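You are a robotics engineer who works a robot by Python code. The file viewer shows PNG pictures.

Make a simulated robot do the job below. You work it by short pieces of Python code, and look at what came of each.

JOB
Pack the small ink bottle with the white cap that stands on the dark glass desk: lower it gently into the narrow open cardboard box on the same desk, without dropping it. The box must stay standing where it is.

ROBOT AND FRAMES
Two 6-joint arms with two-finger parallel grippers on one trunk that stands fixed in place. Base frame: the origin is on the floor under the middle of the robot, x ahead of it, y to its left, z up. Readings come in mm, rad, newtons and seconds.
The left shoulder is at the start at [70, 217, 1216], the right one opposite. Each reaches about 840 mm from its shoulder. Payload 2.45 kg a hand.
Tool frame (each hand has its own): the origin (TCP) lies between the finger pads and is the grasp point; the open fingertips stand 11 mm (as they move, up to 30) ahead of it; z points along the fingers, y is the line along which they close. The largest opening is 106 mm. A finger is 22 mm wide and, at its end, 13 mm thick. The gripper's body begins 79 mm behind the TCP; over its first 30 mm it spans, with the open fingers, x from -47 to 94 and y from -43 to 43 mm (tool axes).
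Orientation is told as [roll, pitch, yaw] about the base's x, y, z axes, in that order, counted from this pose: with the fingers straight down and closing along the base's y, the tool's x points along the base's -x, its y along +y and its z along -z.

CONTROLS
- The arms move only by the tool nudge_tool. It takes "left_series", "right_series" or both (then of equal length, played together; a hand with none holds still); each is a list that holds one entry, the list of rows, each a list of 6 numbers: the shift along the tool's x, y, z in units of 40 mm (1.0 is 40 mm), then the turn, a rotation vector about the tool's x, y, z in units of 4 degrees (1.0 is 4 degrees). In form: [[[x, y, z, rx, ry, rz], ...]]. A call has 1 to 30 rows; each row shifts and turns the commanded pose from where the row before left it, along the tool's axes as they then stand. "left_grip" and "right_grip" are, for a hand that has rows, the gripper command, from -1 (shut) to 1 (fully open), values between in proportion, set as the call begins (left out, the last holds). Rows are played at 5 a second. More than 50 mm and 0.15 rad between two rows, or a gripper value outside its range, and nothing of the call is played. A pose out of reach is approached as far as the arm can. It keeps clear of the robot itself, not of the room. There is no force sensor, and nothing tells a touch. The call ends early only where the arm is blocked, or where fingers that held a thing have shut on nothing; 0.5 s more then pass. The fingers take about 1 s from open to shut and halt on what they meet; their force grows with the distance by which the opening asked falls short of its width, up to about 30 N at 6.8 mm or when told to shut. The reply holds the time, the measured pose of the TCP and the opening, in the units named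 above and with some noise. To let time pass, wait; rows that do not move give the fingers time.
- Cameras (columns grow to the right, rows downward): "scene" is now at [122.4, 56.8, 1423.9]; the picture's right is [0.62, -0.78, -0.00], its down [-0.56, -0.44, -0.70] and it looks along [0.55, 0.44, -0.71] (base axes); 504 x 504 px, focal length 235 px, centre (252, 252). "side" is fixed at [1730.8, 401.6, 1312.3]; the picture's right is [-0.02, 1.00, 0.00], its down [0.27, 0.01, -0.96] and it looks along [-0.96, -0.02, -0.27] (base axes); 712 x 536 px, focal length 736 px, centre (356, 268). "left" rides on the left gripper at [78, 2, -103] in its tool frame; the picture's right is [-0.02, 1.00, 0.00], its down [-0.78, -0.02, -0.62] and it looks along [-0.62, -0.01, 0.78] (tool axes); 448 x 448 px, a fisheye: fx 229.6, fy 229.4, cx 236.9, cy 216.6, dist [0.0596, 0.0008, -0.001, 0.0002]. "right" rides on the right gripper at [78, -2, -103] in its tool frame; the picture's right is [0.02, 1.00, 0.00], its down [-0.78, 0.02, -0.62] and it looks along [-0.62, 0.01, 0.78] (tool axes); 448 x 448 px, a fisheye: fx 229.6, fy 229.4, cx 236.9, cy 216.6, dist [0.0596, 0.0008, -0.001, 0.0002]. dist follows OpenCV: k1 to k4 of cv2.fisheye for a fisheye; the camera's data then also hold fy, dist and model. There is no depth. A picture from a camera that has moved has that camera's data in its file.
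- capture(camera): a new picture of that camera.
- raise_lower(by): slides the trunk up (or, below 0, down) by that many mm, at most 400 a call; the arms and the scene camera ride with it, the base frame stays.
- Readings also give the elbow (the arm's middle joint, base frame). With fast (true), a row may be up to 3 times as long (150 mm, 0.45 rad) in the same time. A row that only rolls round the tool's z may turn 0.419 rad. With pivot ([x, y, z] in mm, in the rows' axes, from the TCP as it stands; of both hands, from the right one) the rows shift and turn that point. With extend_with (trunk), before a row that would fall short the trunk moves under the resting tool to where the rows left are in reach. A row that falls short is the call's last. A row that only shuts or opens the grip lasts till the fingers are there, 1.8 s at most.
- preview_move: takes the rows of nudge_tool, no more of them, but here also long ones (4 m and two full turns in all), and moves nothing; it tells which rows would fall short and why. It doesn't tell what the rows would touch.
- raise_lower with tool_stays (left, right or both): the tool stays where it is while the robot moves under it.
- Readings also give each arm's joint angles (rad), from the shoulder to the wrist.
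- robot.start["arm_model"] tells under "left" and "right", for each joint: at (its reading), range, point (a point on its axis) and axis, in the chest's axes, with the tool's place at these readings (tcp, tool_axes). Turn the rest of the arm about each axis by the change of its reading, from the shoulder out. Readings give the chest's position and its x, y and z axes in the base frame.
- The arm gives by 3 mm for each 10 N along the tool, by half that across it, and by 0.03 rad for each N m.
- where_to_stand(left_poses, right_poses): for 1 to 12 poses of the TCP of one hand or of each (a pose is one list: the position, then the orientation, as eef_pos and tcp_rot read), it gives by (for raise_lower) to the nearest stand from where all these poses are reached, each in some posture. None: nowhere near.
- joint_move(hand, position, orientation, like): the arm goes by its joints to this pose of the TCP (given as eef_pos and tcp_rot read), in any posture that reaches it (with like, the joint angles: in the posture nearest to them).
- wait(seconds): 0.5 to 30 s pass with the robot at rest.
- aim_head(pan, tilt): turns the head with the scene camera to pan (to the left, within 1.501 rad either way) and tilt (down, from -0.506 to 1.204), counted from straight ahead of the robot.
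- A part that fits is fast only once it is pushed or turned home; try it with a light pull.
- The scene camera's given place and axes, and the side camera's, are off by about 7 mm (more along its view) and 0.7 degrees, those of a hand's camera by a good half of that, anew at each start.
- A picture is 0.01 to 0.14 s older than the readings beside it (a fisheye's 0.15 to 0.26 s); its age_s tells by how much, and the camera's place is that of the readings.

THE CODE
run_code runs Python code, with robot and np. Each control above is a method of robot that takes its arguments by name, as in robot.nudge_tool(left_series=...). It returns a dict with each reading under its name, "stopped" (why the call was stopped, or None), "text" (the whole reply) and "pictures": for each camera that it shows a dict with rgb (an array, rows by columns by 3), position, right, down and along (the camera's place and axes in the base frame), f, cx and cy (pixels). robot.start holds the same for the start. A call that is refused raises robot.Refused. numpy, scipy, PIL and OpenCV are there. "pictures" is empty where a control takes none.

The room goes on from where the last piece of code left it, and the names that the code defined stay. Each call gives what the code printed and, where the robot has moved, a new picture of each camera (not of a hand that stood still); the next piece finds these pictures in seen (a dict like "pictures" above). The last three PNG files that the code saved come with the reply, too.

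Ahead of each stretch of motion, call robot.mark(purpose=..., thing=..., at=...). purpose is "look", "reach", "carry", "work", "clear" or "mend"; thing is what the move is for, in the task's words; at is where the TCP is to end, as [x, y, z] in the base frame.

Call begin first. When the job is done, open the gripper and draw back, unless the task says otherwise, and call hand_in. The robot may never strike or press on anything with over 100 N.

Request:
begin()

```text
The code runs in /workdir/runs/start0.
clock: 0.0
left_eef_pos: [404.4, 473.7, 1215.2]
left_tcp_rot: [0.002, 0.0, 0.0]
left_gripper_width: 106.0
left_joint angles: [0.11, 2.19, 0.0, 1.62, 2.192, -1.649, 0.04]
left_elbow: [80.2, 458.6, 1388.3]
right_eef_pos: [606.7, 16.5, 1221.3]
right_tcp_rot: [-0.002, 0.002, 0.0]
right_gripper_width: 106.3
right_joint angles: [1.925, -0.38, 0.0, 0.08, 0.141, -1.976, 0.414]
right_elbow: [319.0, -104.4, 1340.6]
trunk travel left (down, up): [-688.0, 252.0]
chest position: [4.0, 1.9, 1216.8]
chest axes: [[1.0, 0.0004, -0.003], [-0.0004, 1.0, -0.0019], [0.003, 0.0019, 1.0]]
head pan, tilt: [0.67, 0.787]
at 0 s; pictures: scene, right, left, side
```

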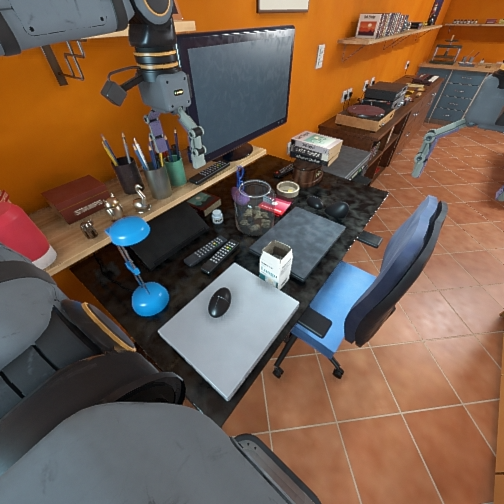

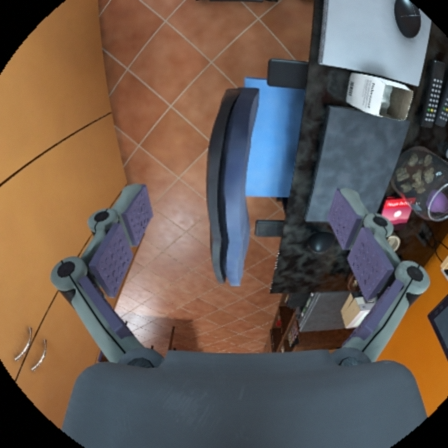

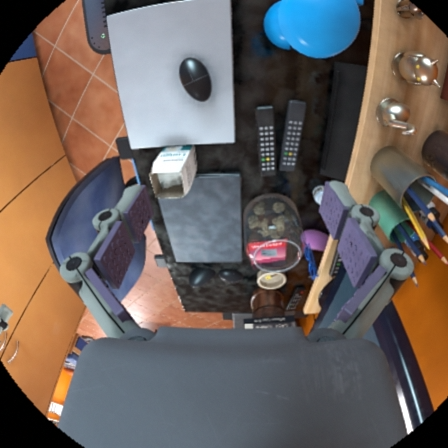

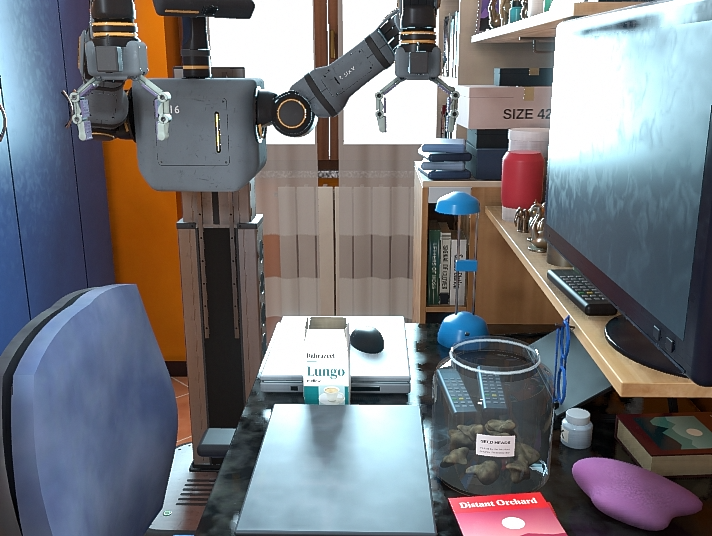

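```python
from PIL import Image
import json
S=robot.start
print(S.keys())
for k,p in S['pictures'].items():
    print(k,{a:(b if a!='rgb' else b.shape) for a,b in p.items()})
print(S['arm_model'])
def crop(p,box,sc,name):
    im=Image.fromarray(np.asarray(p['rgb']).astype(np.uint8)).crop(box)
    im=im.resize((int(im.width*sc),int(im.height*sc)),Image.BICUBIC); im.save(name)
P=S['pictures']
crop(P['scene'],(170,160,320,310),6,'a.png')
crop(P['side'],(280,280,712,536),3,'b.png')
crop(P['left'],(130,100,370,300),4,'c.png')
```

```text
dict_keys(['stopped', 'text', 'clock', 'left_eef_pos', 'left_tcp_rot', 'left_gripper_width', 'left_joint angles', 'left_elbow', 'right_eef_pos', 'right_tcp_rot', 'right_gripper_width', 'right_joint angles', 'right_elbow', 'trunk travel left (down, up)', 'chest position', 'chest axes', 'head pan, tilt', 'pictures', 'arm_model'])
scene {'position': array([ 122.4,   56.8, 1423.9]), 'right': array([ 6.217e-01, -7.833e-01, -4.000e-04]), 'down': array([-0.557 , -0.4417, -0.7033]), 'along': array([ 0.5507,  0.4375, -0.7109]), 'f': 235.1, 'cx': 252.0, 'cy': 252.0, 'age_s': 0.091, 'rgb': (504, 504, 3)}
right {'position': array([ 528.8,   14.7, 1323.7]), 'right': array([-2.240e-02,  9.998e-01, -5.000e-04]), 'down': array([0.7844, 0.0179, 0.62  ]), 'along': array([ 0.6199,  0.0134, -0.7846]), 'f': 229.6, 'cx': 236.9, 'cy': 216.6, 'fy': 229.4, 'dist': array([ 0.0596,  0.0008, -0.001 ,  0.0002]), 'model': 'fisheye', 'age_s': 0.206, 'rgb': (448, 448, 3)}
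left {'position': array([ 328.8,  475.7, 1318.6]), 'right': array([0.022 , 0.9998, 0.001 ]), 'down': array([ 0.7821, -0.0178,  0.6229]), 'along': array([ 0.6228, -0.013 , -0.7823]), 'f': 229.6, 'cx': 236.9, 'cy': 216.6, 'fy': 229.4, 'dist': array([ 0.0596,  0.0008, -0.001 ,  0.0002]), 'model': 'fisheye', 'age_s': 0.199, 'rgb': (448, 448, 3)}
side {'position': array([1730.8,  401.6, 1312.3]), 'right': array([-0.0249,  0.9997,  0.    ]), 'down': array([ 0.2676,  0.0067, -0.9635]), 'along': array([-0.9632, -0.024 , -0.2677]), 'f': 736.3, 'cx': 356.0, 'cy': 268.0, 'age_s': 0.082, 'rgb': (536, 712, 3)}
{'left': {'at': [0.1103, 2.19021, 0.0, 1.62001, 2.19161, -1.64951, 0.03997], 'range': [[-1.15192, 2.96706], [-0.40143, 2.56563], [0.0, 0.0], [0.03491, 2.51327], [-2.86234, 2.86234], [-2.00713, 0.95993], [-3.00197, 3.00197]], 'point': [[66.4, 145.3, 0.9], [66.4, 214.4, 1.1], [60.5, 286.9, 52.7], [76.2, 456.3, 176.5], [178.4, 476.2, 202.5], [396.7, 467.4, 221.0], [397.0, 467.6, 166.0]], 'axis': [[0.0, -1.0, -0.0019], [0.9936, -0.0002, 0.113], [0.0, 0.0, 0.0], [0.092, 0.5821, -0.8079], [-0.9956, 0.0402, -0.0844], [-0.04, -0.9992, -0.0045], [-0.006, -0.0043, 1.0]], 'slides': [False, False, False, False, False, False, False], 'tcp': [398.0, 468.3, 4.0], 'tool_axes': [[-1.0, 0.0001, -0.006], [0.0001, 1.0, 0.0043], [0.006, 0.0043, -1.0]]}, 'right': {'at': [1.92475, -0.37996, 0.0, 0.07976, 0.1405, -1.97571, 0.41399], 'range': [[-1.15192, 2.96706], [-0.40143, 2.56563], [0.0, 0.0], [0.03491, 2.51327], [-2.86234, 2.86234], [-2.00713, 0.95993], [-3.00197, 3.00197]], 'point': [[66.4, -150.0, 0.4], [66.4, -219.0, 0.2], [144.0, -186.0, 29.3], [315.0, -108.9, 124.7], [414.0, -69.9, 139.0], [598.0, 11.0, 226.4], [598.3, 11.1, 171.4]], 'axis': [[0.0, -1.0, -0.0019], [0.3493, 0.0018, -0.937], [0.0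, 0.0, 0.0], [0.3475, -0.929, 0.1278], [0.8396, 0.3689, 0.3988], [0.4025, -0.9154, -0.0007], [0.0046, 0.0028, -1.0]], 'slides': [False, False, False, False, False, False, False], 'tcp': [599.0, 11.6, 9.4], 'tool_axes': [[-1.0, -0.0002, -0.0046], [-0.0002, 1.0, 0.0028], [0.0046, 0.0028, -1.0]]}}
at 0 s; pictures: a.png, b.png, c.png
```

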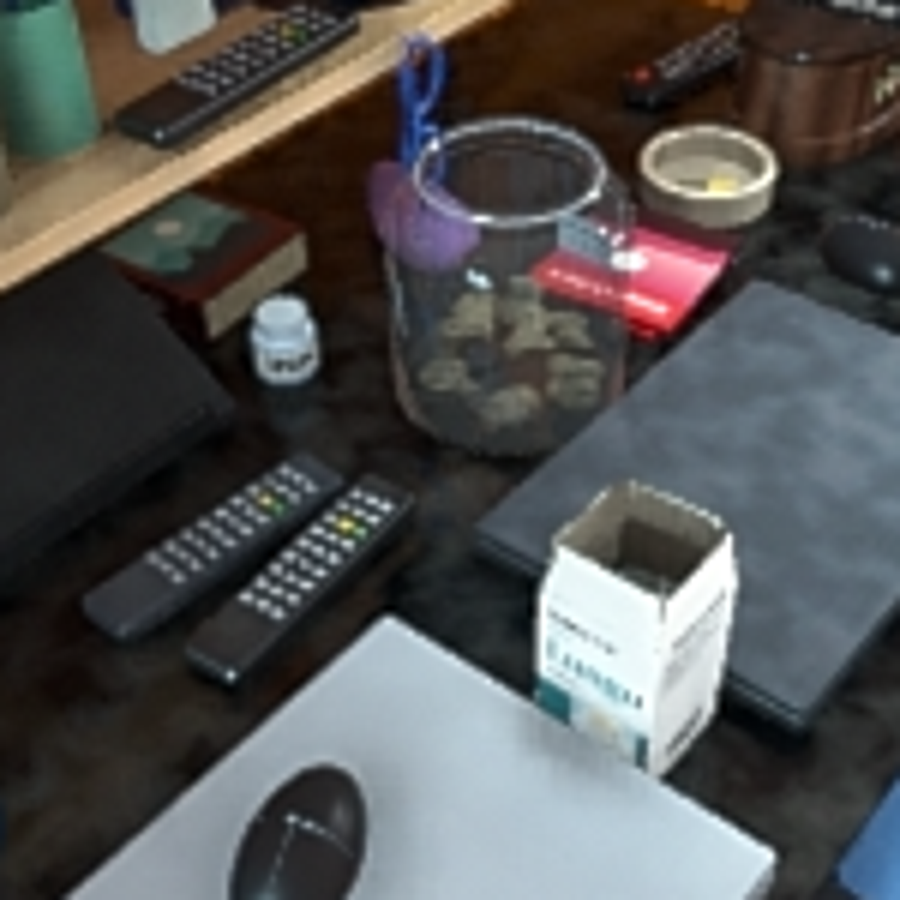

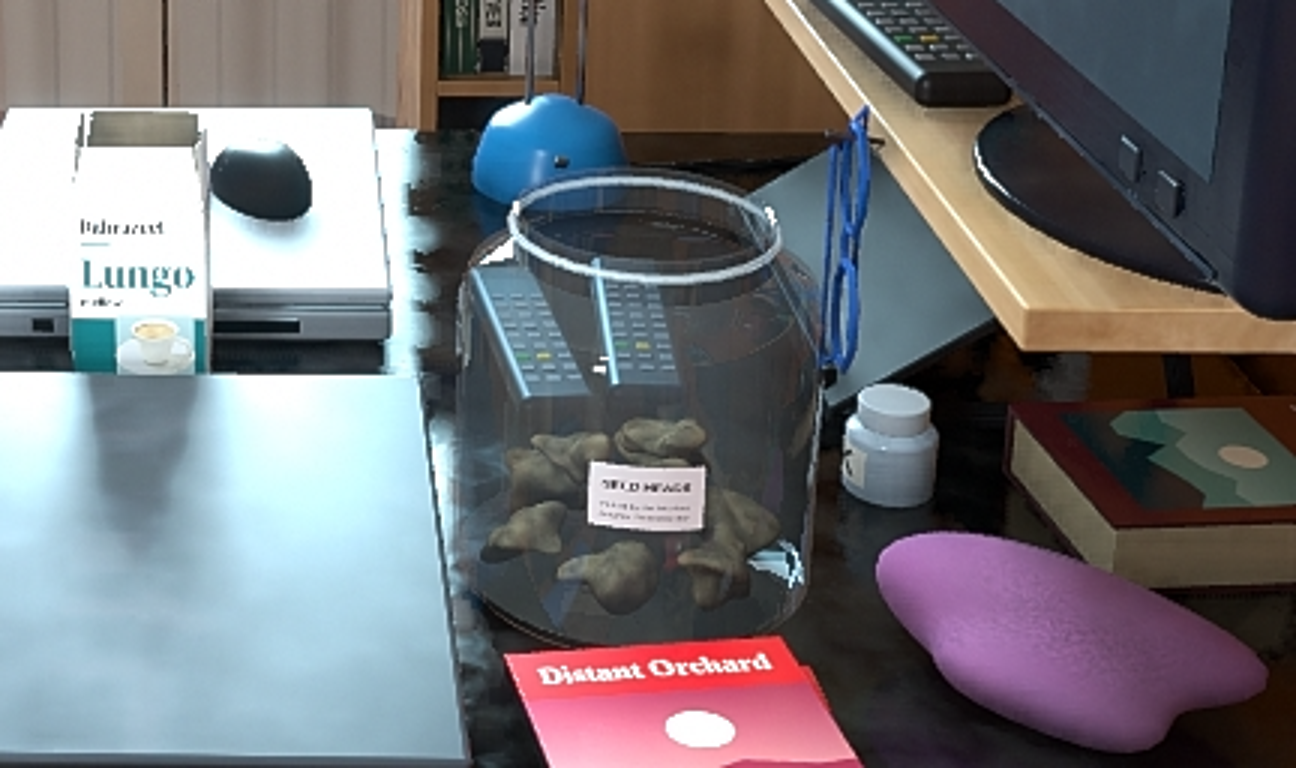

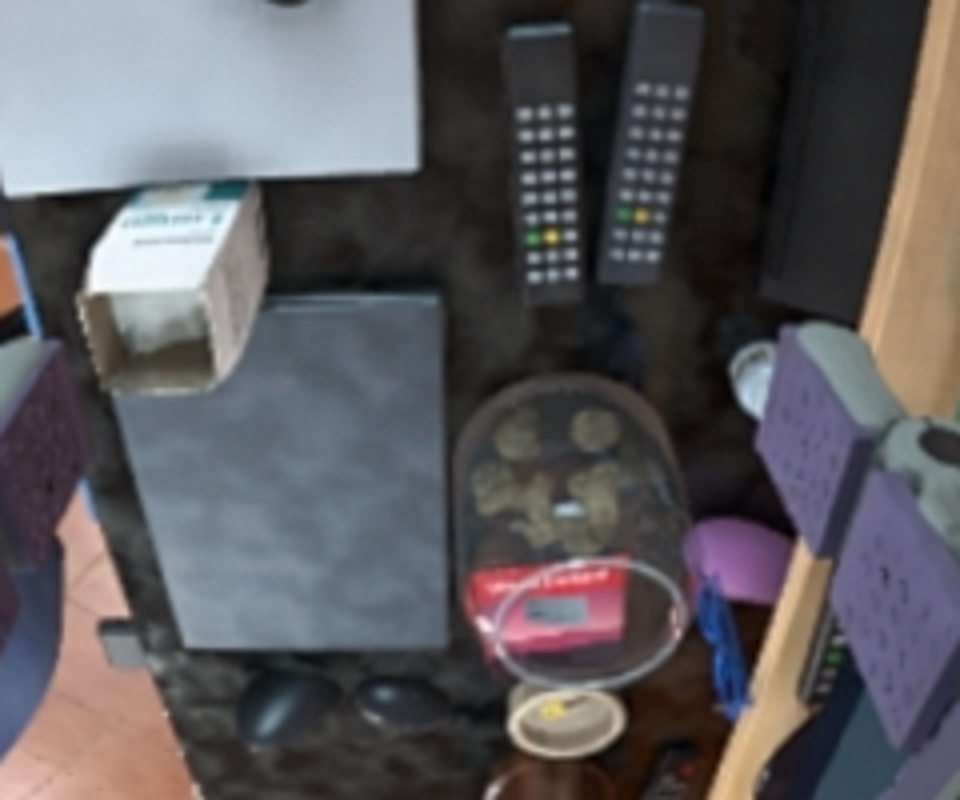

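```python
import cv2
from scipy.spatial.transform import Rotation as Rot
from scipy.optimize import least_squares
from PIL import ImageDraw
def avg(cam,n=6):
    ps=[robot.capture(camera=cam)['pictures'][cam] for i in range(n)]
    p=dict(ps[-1]); p['rgb']=np.mean([q['rgb'].astype(float) for q in ps],0)
    for k in ['position','right','down','along']: p[k]=np.mean([q[k] for q in ps],0)
    return p
def ray(p,u,v):
    x=(u-p['cx'])/p['f']; y=(v-p['cy'])/p.get('fy',p['f'])
    if p.get('model')=='fisheye':
        td=np.hypot(x,y); k=p['dist']; t=td
        for i in range(30): t=td/(1+k[0]*t**2+k[1]*t**4+k[2]*t**6+k[3]*t**8)
        d=np.array([x/td*np.sin(t),y/td*np.sin(t),np.cos(t)])
    else: d=np.array([x,y,1.])
    w=d[0]*p['right']+d[1]*p['down']+d[2]*p['along']; return w/np.linalg.norm(w)
def proj(p,X):
    d=np.asarray(X,float)-p['position']; x,y,z=d@p['right'],d@p['down'],d@p['along']
    if p.get('model')=='fisheye':
        r=np.hypot(x,y); t=np.arctan2(r,z); k=p['dist']; td=t*(1+k[0]*t**2+k[1]*t**4+k[2]*t**6+k[3]*t**8)
        return np.stack([p['cx']+p['f']*td*x/r,p['cy']+p['fy']*td*y/r],-1)
    return np.stack([p['cx']+p['f']*x/z,p['cy']+p['f']*y/z],-1)
def tri(obs):
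    A=np.zeros((3,3));b=np.zeros(3)
    for p,u,v in obs:
        d=ray(p,u,v);M=np.eye(3)-np.outer(d,d);A+=M;b+=M@p['position']
    X=np.linalg.solve(A,b)
    return X.round(1),[(proj(p,X)-[u,v]).round(1) for p,u,v in obs]
def onz(p,u,v,z):
    d=ray(p,u,v); return (p['position']+d*(z-p['position'][2])/d[2]).round(1)
def zoom(p,box,sc,step=10,gam=1.0):
    a=np.asarray(p['rgb']).astype(float); a=255*(a/255)**gam
    im=Image.fromarray(a.clip(0,255).astype(np.uint8)).crop(box)
    im=im.resize((int(im.width*sc),int(im.height*sc)),Image.BICUBIC)
    d=ImageDraw.Draw(im)
    for u in range(-(-box[0]//step)*step,box[2],step):
        x=(u-box[0])*sc; d.line([(x,0),(x,8)],fill='yellow'); d.text((x+2,8),str(u),fill='yellow')
    for v in range(-(-box[1]//step)*step,box[3],step):
        y=(v-box[1])*sc; d.line([(0,y),(8,y)],fill='yellow'); d.text((10,y-4),str(v),fill='yellow')
    return im
def row(ims,name):
    W=sum(i.width for i in ims);H=max(i.height for i in ims);o=Image.new('RGB',(W,H));x=0
    for i in ims:o.paste(i,(x,0));x+=i.width
    o.save(name)
A0={c:avg(c) for c in ['scene','side','left','right']}
row([zoom(A0['scene'],(250,230,310,300),10,gam=1.3),zoom(A0['side'],(290,305,365,410),8,gam=2)],'a.png')
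row([zoom(A0['left'],(140,135,210,205),10),zoom(A0['right'],(340,60,420,130),10)],'b.png')
row([zoom(A0['scene'],(200,195,240,235),15),zoom(A0['side'],(545,395,605,460),10)],'c.png')
```

```text
at 0 s; pictures: a.png, b.png, c.png
```

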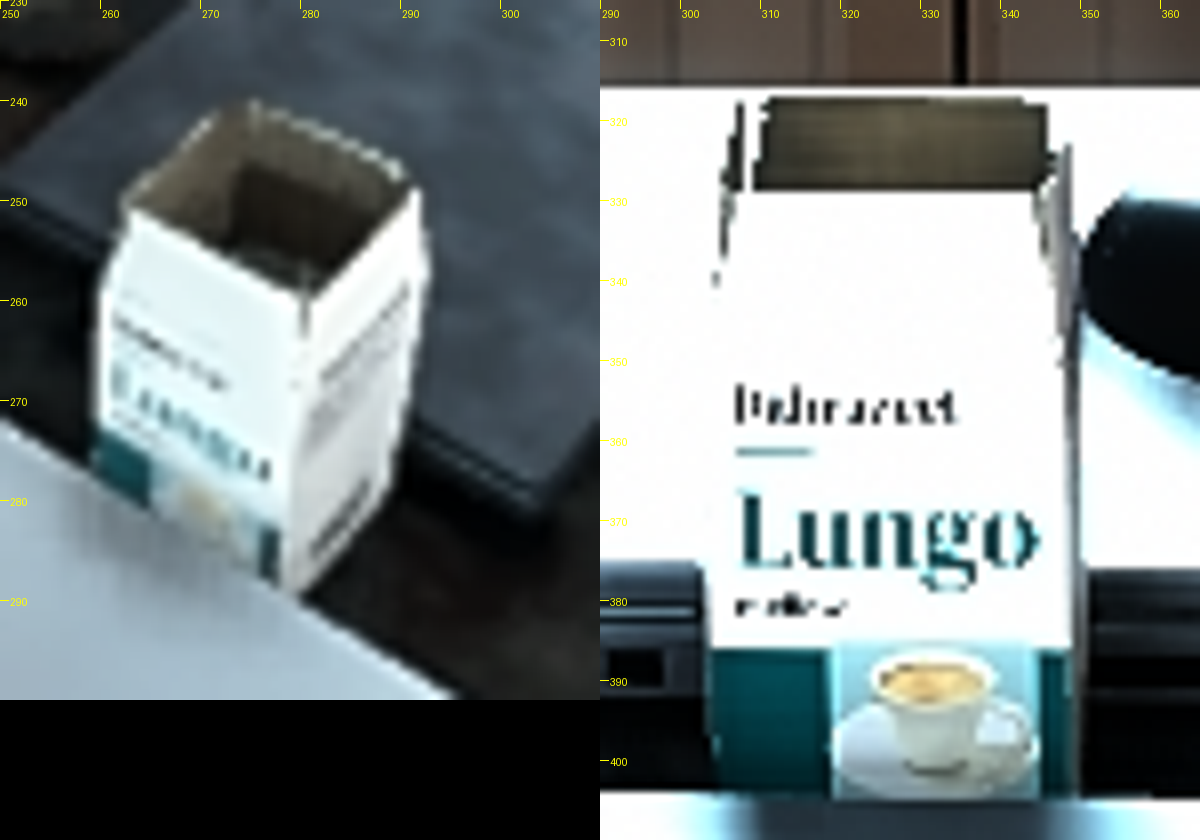

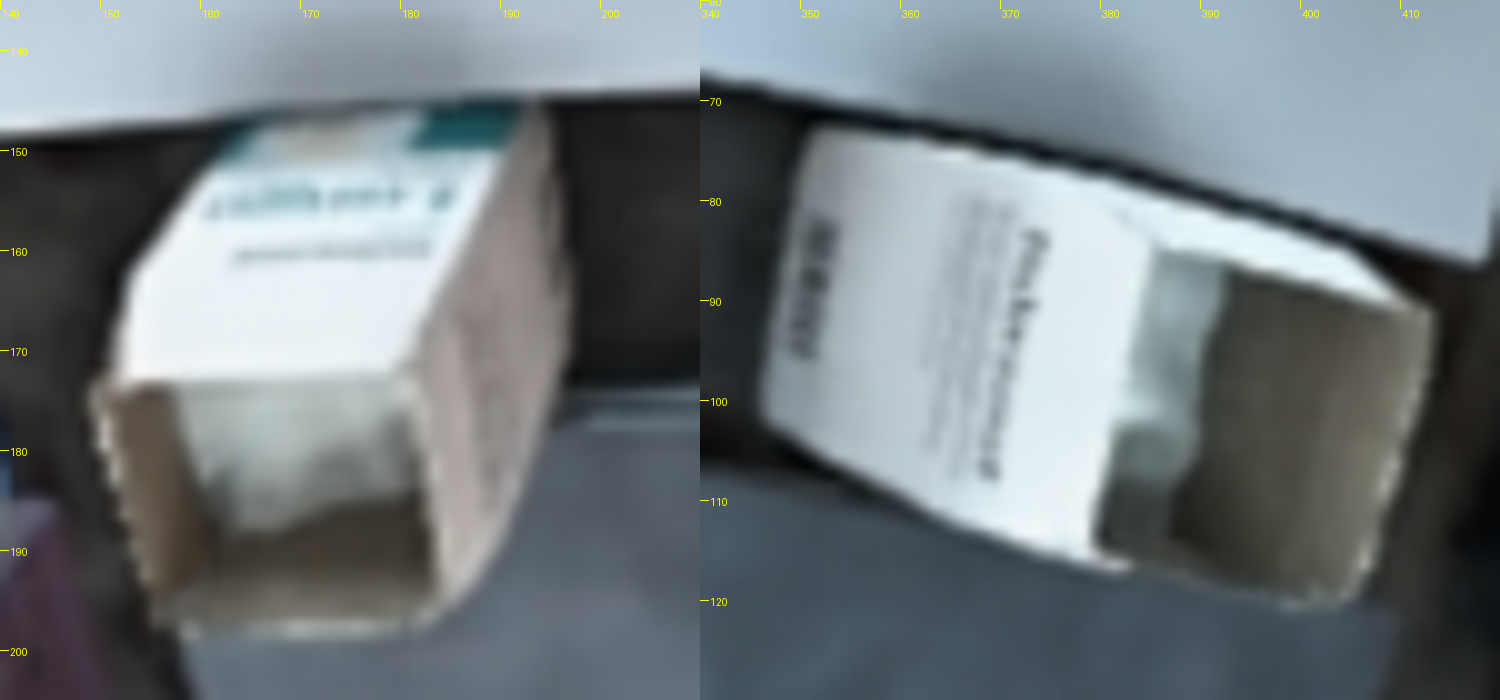

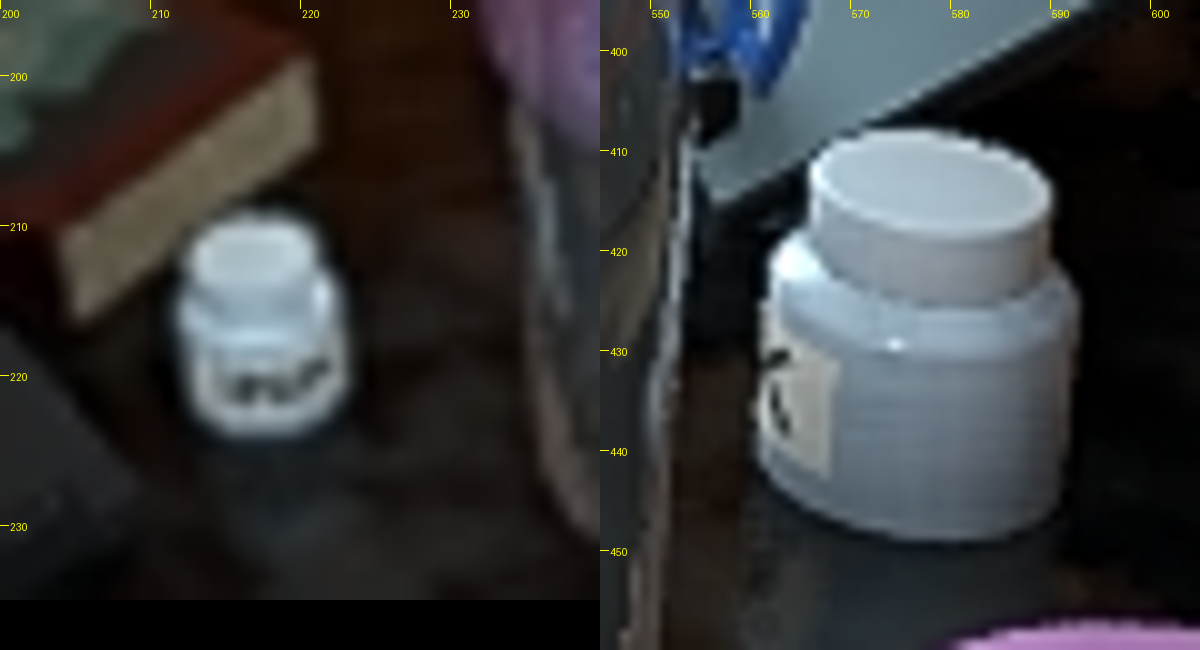

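```python
sc,sd,L,R=[A0[c] for c in ['scene','side','left','right']]
pts={
'b--':[(sc,280.5,260),(L,150.5,173),(R,385.5,84.5),(sd,308,318)],
'b-+':[(sc,262.5,250.5),(L,181,172),(R,412.5,91),(sd,346,318)],
'b++':[(sc,274,240),(L,184,197),(R,405.5,120),(sd,346,329)],
'b+-':[(sc,291,248),(L,156,197.5),(R,379,116),(sd,306.5,329)],
'cap':[(sc,216.9,212.2),(sd,578.2,413.2)],
'bb+-':[(sc,288.8,279),(R,346,102)],
'bb--':[(sc,278.5,290.5),(R,351.2,72.5)],
}
for k,o in pts.items(): print(k,*tri(o))
zoom(sc,(60,20,340,330),4,step=20,gam=0.7).save('a.png')
zoom(sd,(400,180,712,536),3.5,step=20,gam=0.7).save('b.png')
row([zoom(L,(200,0,448,340),3.2,step=20,gam=0.7),zoom(R,(290,0,448,340),3.2,step=20,gam=0.7)],'c.png')
```

```text
b-- [544.2 290.1 900.1] [array([-2. ,  2.1]), array([1. , 1.7]), array([-2.8,  2.2]), array([ 0. , -3.8])]
b-+ [543.7 356.5 900.8] [array([-1.7,  1.8]), array([0.3, 1.1]), array([-3.2,  2.4]), array([ 0.9, -3.9])]
b++ [604.5 356.3 903.2] [array([-2. ,  1.4]), array([1.3, 1. ]), array([-3.4,  1.8]), array([-0.6, -4. ])]
b+- [606.  291.4 902.6] [array([-1.8,  2. ]), array([1.8, 1.8]), array([-2.4,  1.4]), array([-1.1, -3.7])]
cap [702.4 715.8 801.1] [array([0.3, 0.4]), array([ 1.1, -0.9])]
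bb+- [603.1 276.4 774.4] [array([-0.5, -0.7]), array([-1.1, -0.5])]
bb-- [530.9 271.4 787.6] [array([-0.2, -0.3]), array([-0.5, -0.2])]
at 0 s; pictures: a.png, b.png, c.png
```

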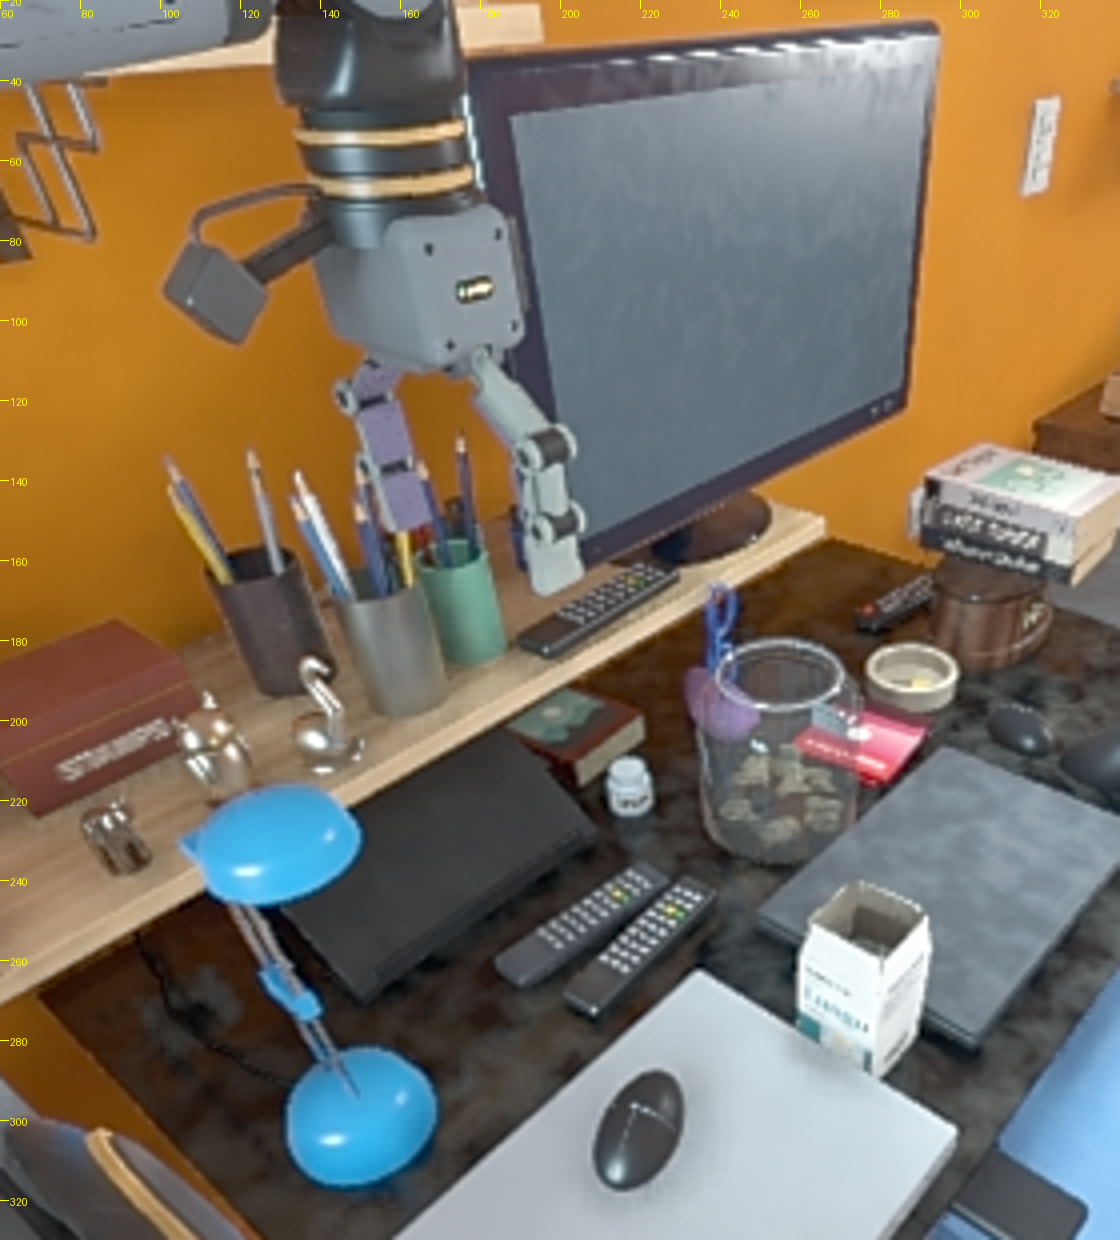

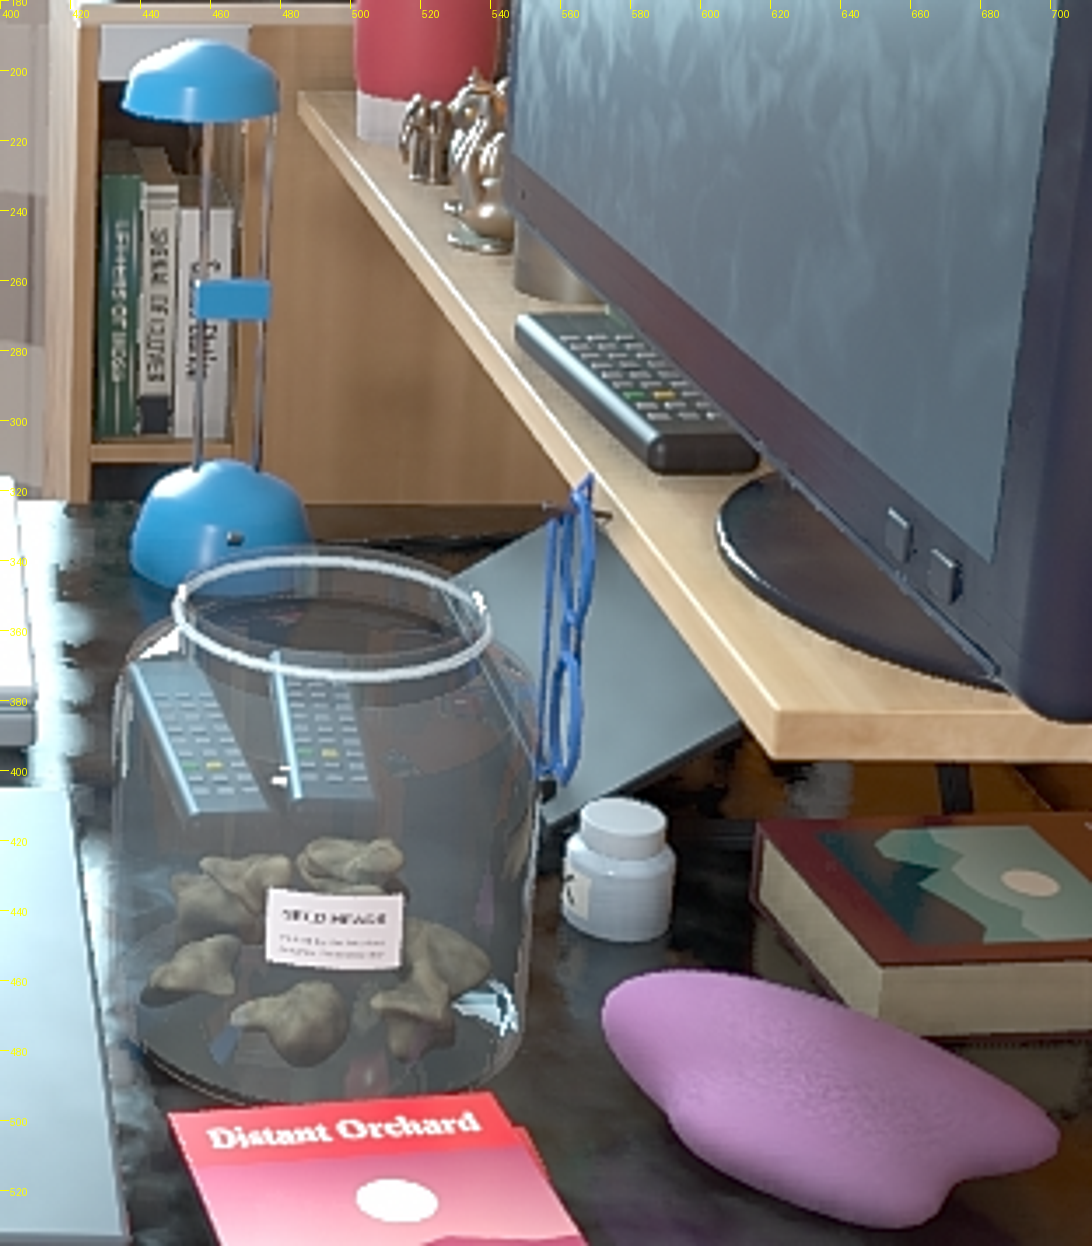

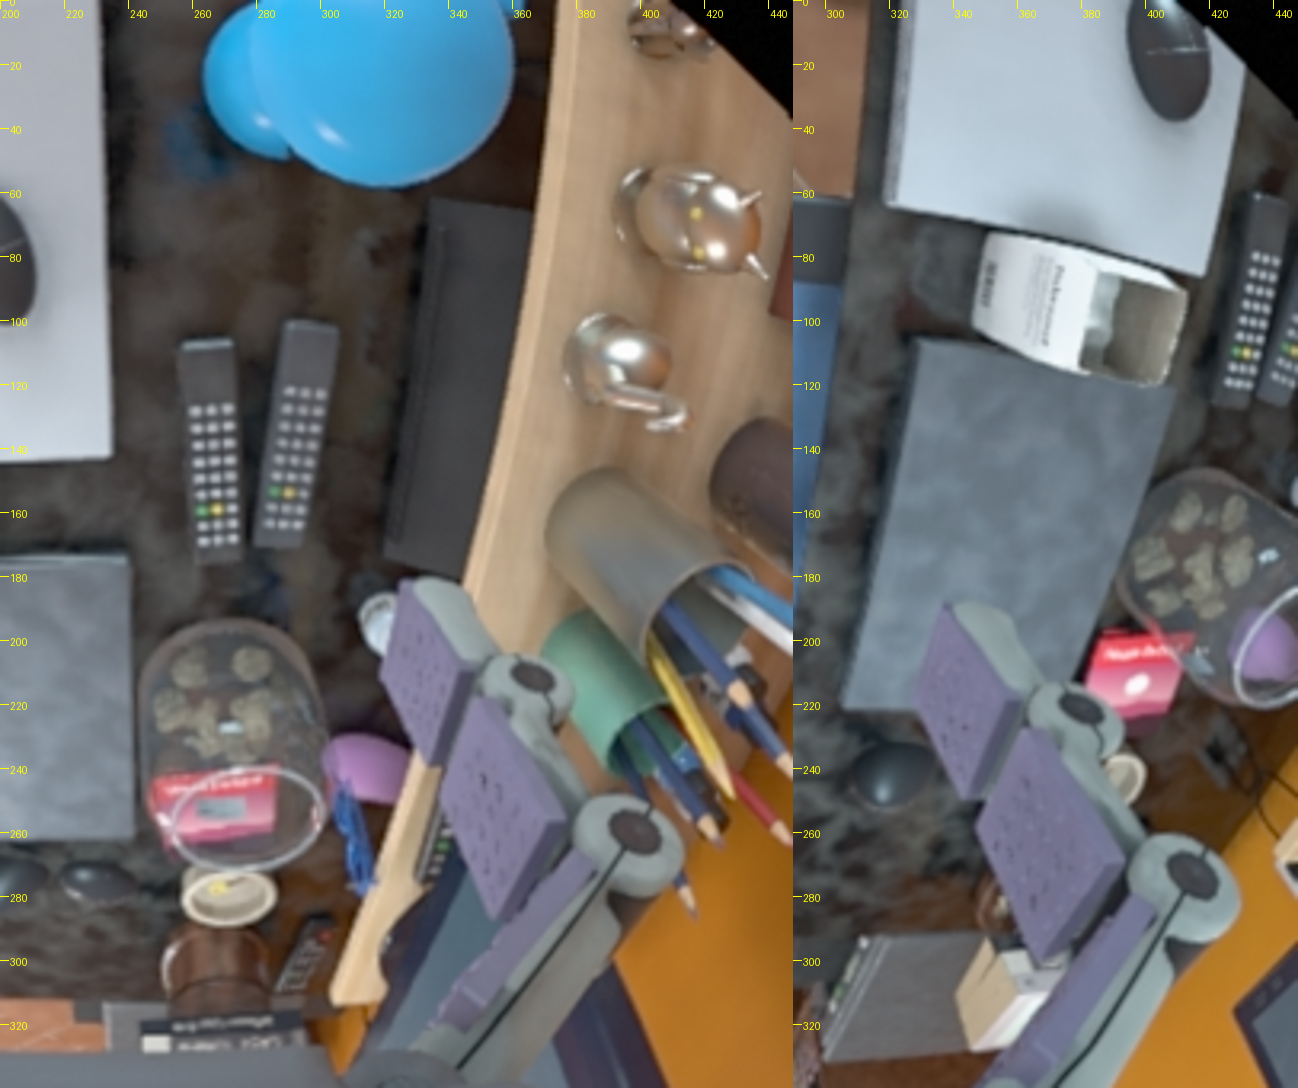

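```python
obs={
'b--':dict(scene=(280.5,260),left=(150.5,173),right=(385.5,84.5),side=(308,318)),
'b-+':dict(scene=(262.5,250.5),left=(181,172),right=(412.5,91),side=(346,318)),
'b++':dict(scene=(274,240),left=(184,197),right=(405.5,120),side=(346,329)),
'b+-':dict(scene=(291,248),left=(156,197.5),right=(379,116),side=(306.5,329)),
'cap':dict(scene=(216.9,212.2),side=(578.2,413.2)),
'bb+-':dict(scene=(288.8,279),right=(346,102)),
'r1':dict(scene=(227.5,247.3),side=(461.4,398.3),left=(267.8,159.1),right=(432.5,110.3)),
'r2':dict(scene=(214.5,243.3),side=(494.3,394.9),left=(290.3,153.8),right=(446.6,109.7)),
'shelf':dict(scene=(266,149.3),side=(622.3,383.1),left=(304,312.8)),
'sl++':dict(scene=(234.5,262),left=(235,142.5),right=(417.8,86.3),side=(410,375.7)),
'sl+-':dict(scene=(299.3,302.5),left=(131.5,149),right=(321,64)),
'dl-+':dict(scene=(249.5,248),left=(240.6,174.4),side=(420,405.7),right=(409,121.3)),
'dl++':dict(scene=(296.3,207),left=(241.9,261.9),side=(436.3,532.9)),
'kb+-':dict(scene=(209.3,228),left=(320.3,173.4),side=(555.7,414.3)),
'kb--':dict(scene=(151.5,270),left=(334.4,61.9)),
'jar':dict(scene=(255,188.5),side=(495.1,356.9),left=(275.6,255.9)),
'glasses':dict(scene=(240.5,166.3),side=(568.6,316),left=(314,279)),
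'book':dict(scene=(220.7,198.7),side=(652,455)),
'book2':dict(scene=(203.8,210.7),side=(616,416)),
}
def adj(p,v):
    q=dict(p);Rm=Rot.from_rotvec(v[3:]).as_matrix();q['position']=p['position']+v[:3]
    for k in ['right','down','along']:q[k]=Rm@p[k]
    return q
cams=['scene','side','left','right'];sig={'scene':(5,.008),'side':(5,.008),'left':(2.5,.005),'right':(2.5,.005)}
names=list(obs)
X0=np.array([tri([(A0[c],*uv) for c,uv in obs[n].items()])[0] for n in names])
def res(x):
    r=[];C={c:adj(A0[c],x[6*i:6*i+6]) for i,c in enumerate(cams)};X=x[24:].reshape(-1,3)
    for i,c in enumerate(cams): r+=list(x[6*i:6*i+3]/sig[c][0])+list(x[6*i+3:6*i+6]/sig[c][1])
    for n,Xi in zip(names,X):
        for c,uv in obs[n].items(): r+=list((proj(C[c],Xi)-uv)/0.6)
    return np.array(r)
s=least_squares(res,np.r_[np.zeros(24),X0.ravel()],loss='soft_l1',x_scale='jac')
print(s.x[:24].reshape(4,6).round(4), np.abs(s.fun[24:]).mean())
C0={c:adj(A0[c],s.x[6*i:6*i+6]) for i,c in enumerate(cams)}; corr={c:s.x[6*i:6*i+6] for i,c in enumerate(cams)}
W=dict(zip(names,s.x[24:].reshape(-1,3)))
for n in names: print(n,W[n].round(1))
zs=W['shelf'][2]
print('shelf edge',onz(C0['side'],486.3,208.6,zs),onz(C0['side'],568,315,zs),onz(C0['left'],378,0,zs),onz(C0['left'],349,180,zs),onz(C0['scene'],60,264,zs))
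print('lamp',tri([(C0['scene'],129.5,230),(C0['side'],457.7,204),(C0['left'],319,22)]))
print('mon top near',tri([(C0['scene'],176,35),(C0['side'],557,22)]))
print('mon bot near',tri([(C0['scene'],203,163),(C0['side'],546,240)]))
print('pencup',tri([(C0['scene'],155.5,165),(C0['left'],420,195)]), onz(C0['scene'],162,192,zs))
print('swan',onz(C0['scene'],143,209,zs))
c=W['cap']
for dz in [0,-10,-15,-40,-45,-50]: print(dz,proj(C0['side'],c+[0,0,dz]),proj(C0['scene'],c+[0,0,dz]))
print((c-C0['side']['position'])@C0['side']['along']/736.3)
```

```text
[[-6.0540e-01  1.9337e+00 -4.5370e+00  3.3000e-03  7.2000e-03  3.2000e-03]
 [-8.4010e-01 -1.3613e+00  3.5104e+00 -2.7000e-03  6.4000e-03 -8.0000e-04]
 [-6.8470e-01  5.5040e-01  2.2071e+00 -2.3000e-03 -1.2000e-03 -5.0000e-04]
 [ 1.1143e+00 -6.8430e-01 -1.9404e+00 -2.1000e-03  7.0000e-04  9.0000e-04]] 0.5126717805581287
b-- [539.3 288.9 904.6]
b-+ [539.  355.2 905. ]
b++ [599.4 355.3 907. ]
b+- [601.  290.7 906.6]
cap [688.1 715.5 803.6]
bb+- [606.7 285.6 753.4]
r1 [575.4 550.4 774.3]
r2 [560.5 608.2 773.8]
shelf [985.5 670.4 986.2]
sl++ [522.9 465.4 791.5]
sl+- [525.1 197.1 783.8]
dl-+ [619.2 477.3 780.2]
dl++ [965.9 476.  783.1]
kb+- [619.6 700.  767.7]
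kb-- [325.4 700.5 757.9]
jar [773.4 568.6 929.8]
glasses [791.4 660.  995.6]
book [790.1 792.4 790.5]
book2 [669.9 780.2 790.7]
shelf edge [-43.2 673.7 986.2] [757.8 669.1 986.2] [227.6 667.2 986.2] [516.6 669.7 986.2] [125.2 674.9 986.2]
lamp (array([ 280.6,  565. , 1053.3]), [array([ 1.6, -1. ]), array([-0.9,  1.2]), array([ 2.9, -3.9])])
mon top near (array([ 595.5,  665.7, 1382.2]), [array([0.1, 1.1]), array([ 0.1, -1.3])])
mon bot near (array([ 617.6,  667.3, 1063.1]), [array([0.6, 1. ]), array([ 1.3, -1.8])])
pencup (array([ 480.3,  734. , 1090.6]), [array([-0.8,  0.3]), array([-1. ,  1.4])]) [487.  753.8 986.2]
swan [387.8 717.3 986.2]
0 [578.18801819 413.21113054] [216.86960804 212.16542792]
-10 [577.69219359 419.14184872] [217.12621933 214.01462065]
-15 [577.44513758 422.09696549] [217.25321507 214.9297775 ]
-40 [576.21834198 436.77106395] [217.87544523 219.4136935 ]
-45 [575.97466617 439.68574903] [217.99740109 220.29253198]
-50 [575.73154698 442.59377623] [218.1185462  221.16552807]
1.5369565037840147
at 0 s; pictures: none, as the robot has not moved
```

```python
def onax(p,u,v,ax,val):
    d=ray(p,u,v); return (p['position']+d*(val-p['position'][ax])/d[ax]).round(1)
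for uv in [(162,187),(165,188.3),(172,186),(180,184.5)]: print('L',onax(C0['left'],*uv,0,606))
for uv in [(392.5,87),(390,97),(389.5,105),(387,113)]: print('R',onax(C0['right'],*uv,1,361))
print('crease --',tri([(C0['left'],153.2,163),(C0['right'],378,78.5),(C0['scene'],280,270)]))
print('crease -+',tri([(C0['left'],186,161),(C0['right'],405,84.8),(C0['scene'],260,259)]))
print('crease +-',tri([(C0['side'],303.5,351),(C0['scene'],293,256)]))
print('crease ++',tri([(C0['side'],348,351),(C0['scene'],273.5,246)]))
row([zoom(sd,(360,0,475,145),7),zoom(sd,(55,0,185,150),7)],'a.png')
row([zoom(sc,(255,235,297,275),16,gam=0.6),zoom(L,(145,165,190,205),16,gam=0.8)],'b.png')
row([zoom(sc,(400,90,504,190),8),zoom(sc,(90,30,220,180),6)],'c.png')
for dz in [0,-11,79]:
    for dy in [-53,53]: print(dz,dy,proj(C0['side'],np.array(S['left_eef_pos'])+[0,dy,dz]),proj(C0['side'],np.array(S['right_eef_pos'])+[0,dy,dz]))
```

```text
L [606.  286.  851.4]
L [606.  295.6 858.2]
L [606.  311.1 848.6]
L [606.  330.2 842.9]
R [542.6 361.  826.4]
R [566.5 361.  825.9]
R [584.4 361.  831.7]
R [604.3 361.  830. ]
crease -- (array([531.4, 286.1, 873.2]), [array([-0.3,  0.4]), array([-1.4, -0.5]), array([-0.9, -0.6])])
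crease -+ (array([531.2, 360.2, 870.4]), [array([-0.5, -0.2]), array([-0.2,  0.5]), array([-0.4, -0. ])])
crease +- (array([607.8, 285.1, 870.6]), [array([-0.8,  0.2]), array([-0.4, -0.2])])
crease ++ (array([606.6, 359.1, 871.1]), [array([ 0., -0.]), array([0., 0.])])
0 -53 [385.68850299 127.27957434] [ 86.65245394 133.66353798]
0 53 [445.65870846 127.23906193] [155.92798473 133.63076703]
-11 -53 [385.63884038 133.56692941] [ 87.36125923 140.97620037]
-11 53 [445.47678985 133.53870994] [156.46037733 140.9600643 ]
79 -53 [386.05170691  81.29744875] [81.45287007 80.02003083]
79 53 [446.98920459  81.16539402] [152.0223222   79.86262385]
at 0 s; pictures: a.png, b.png, c.png
```

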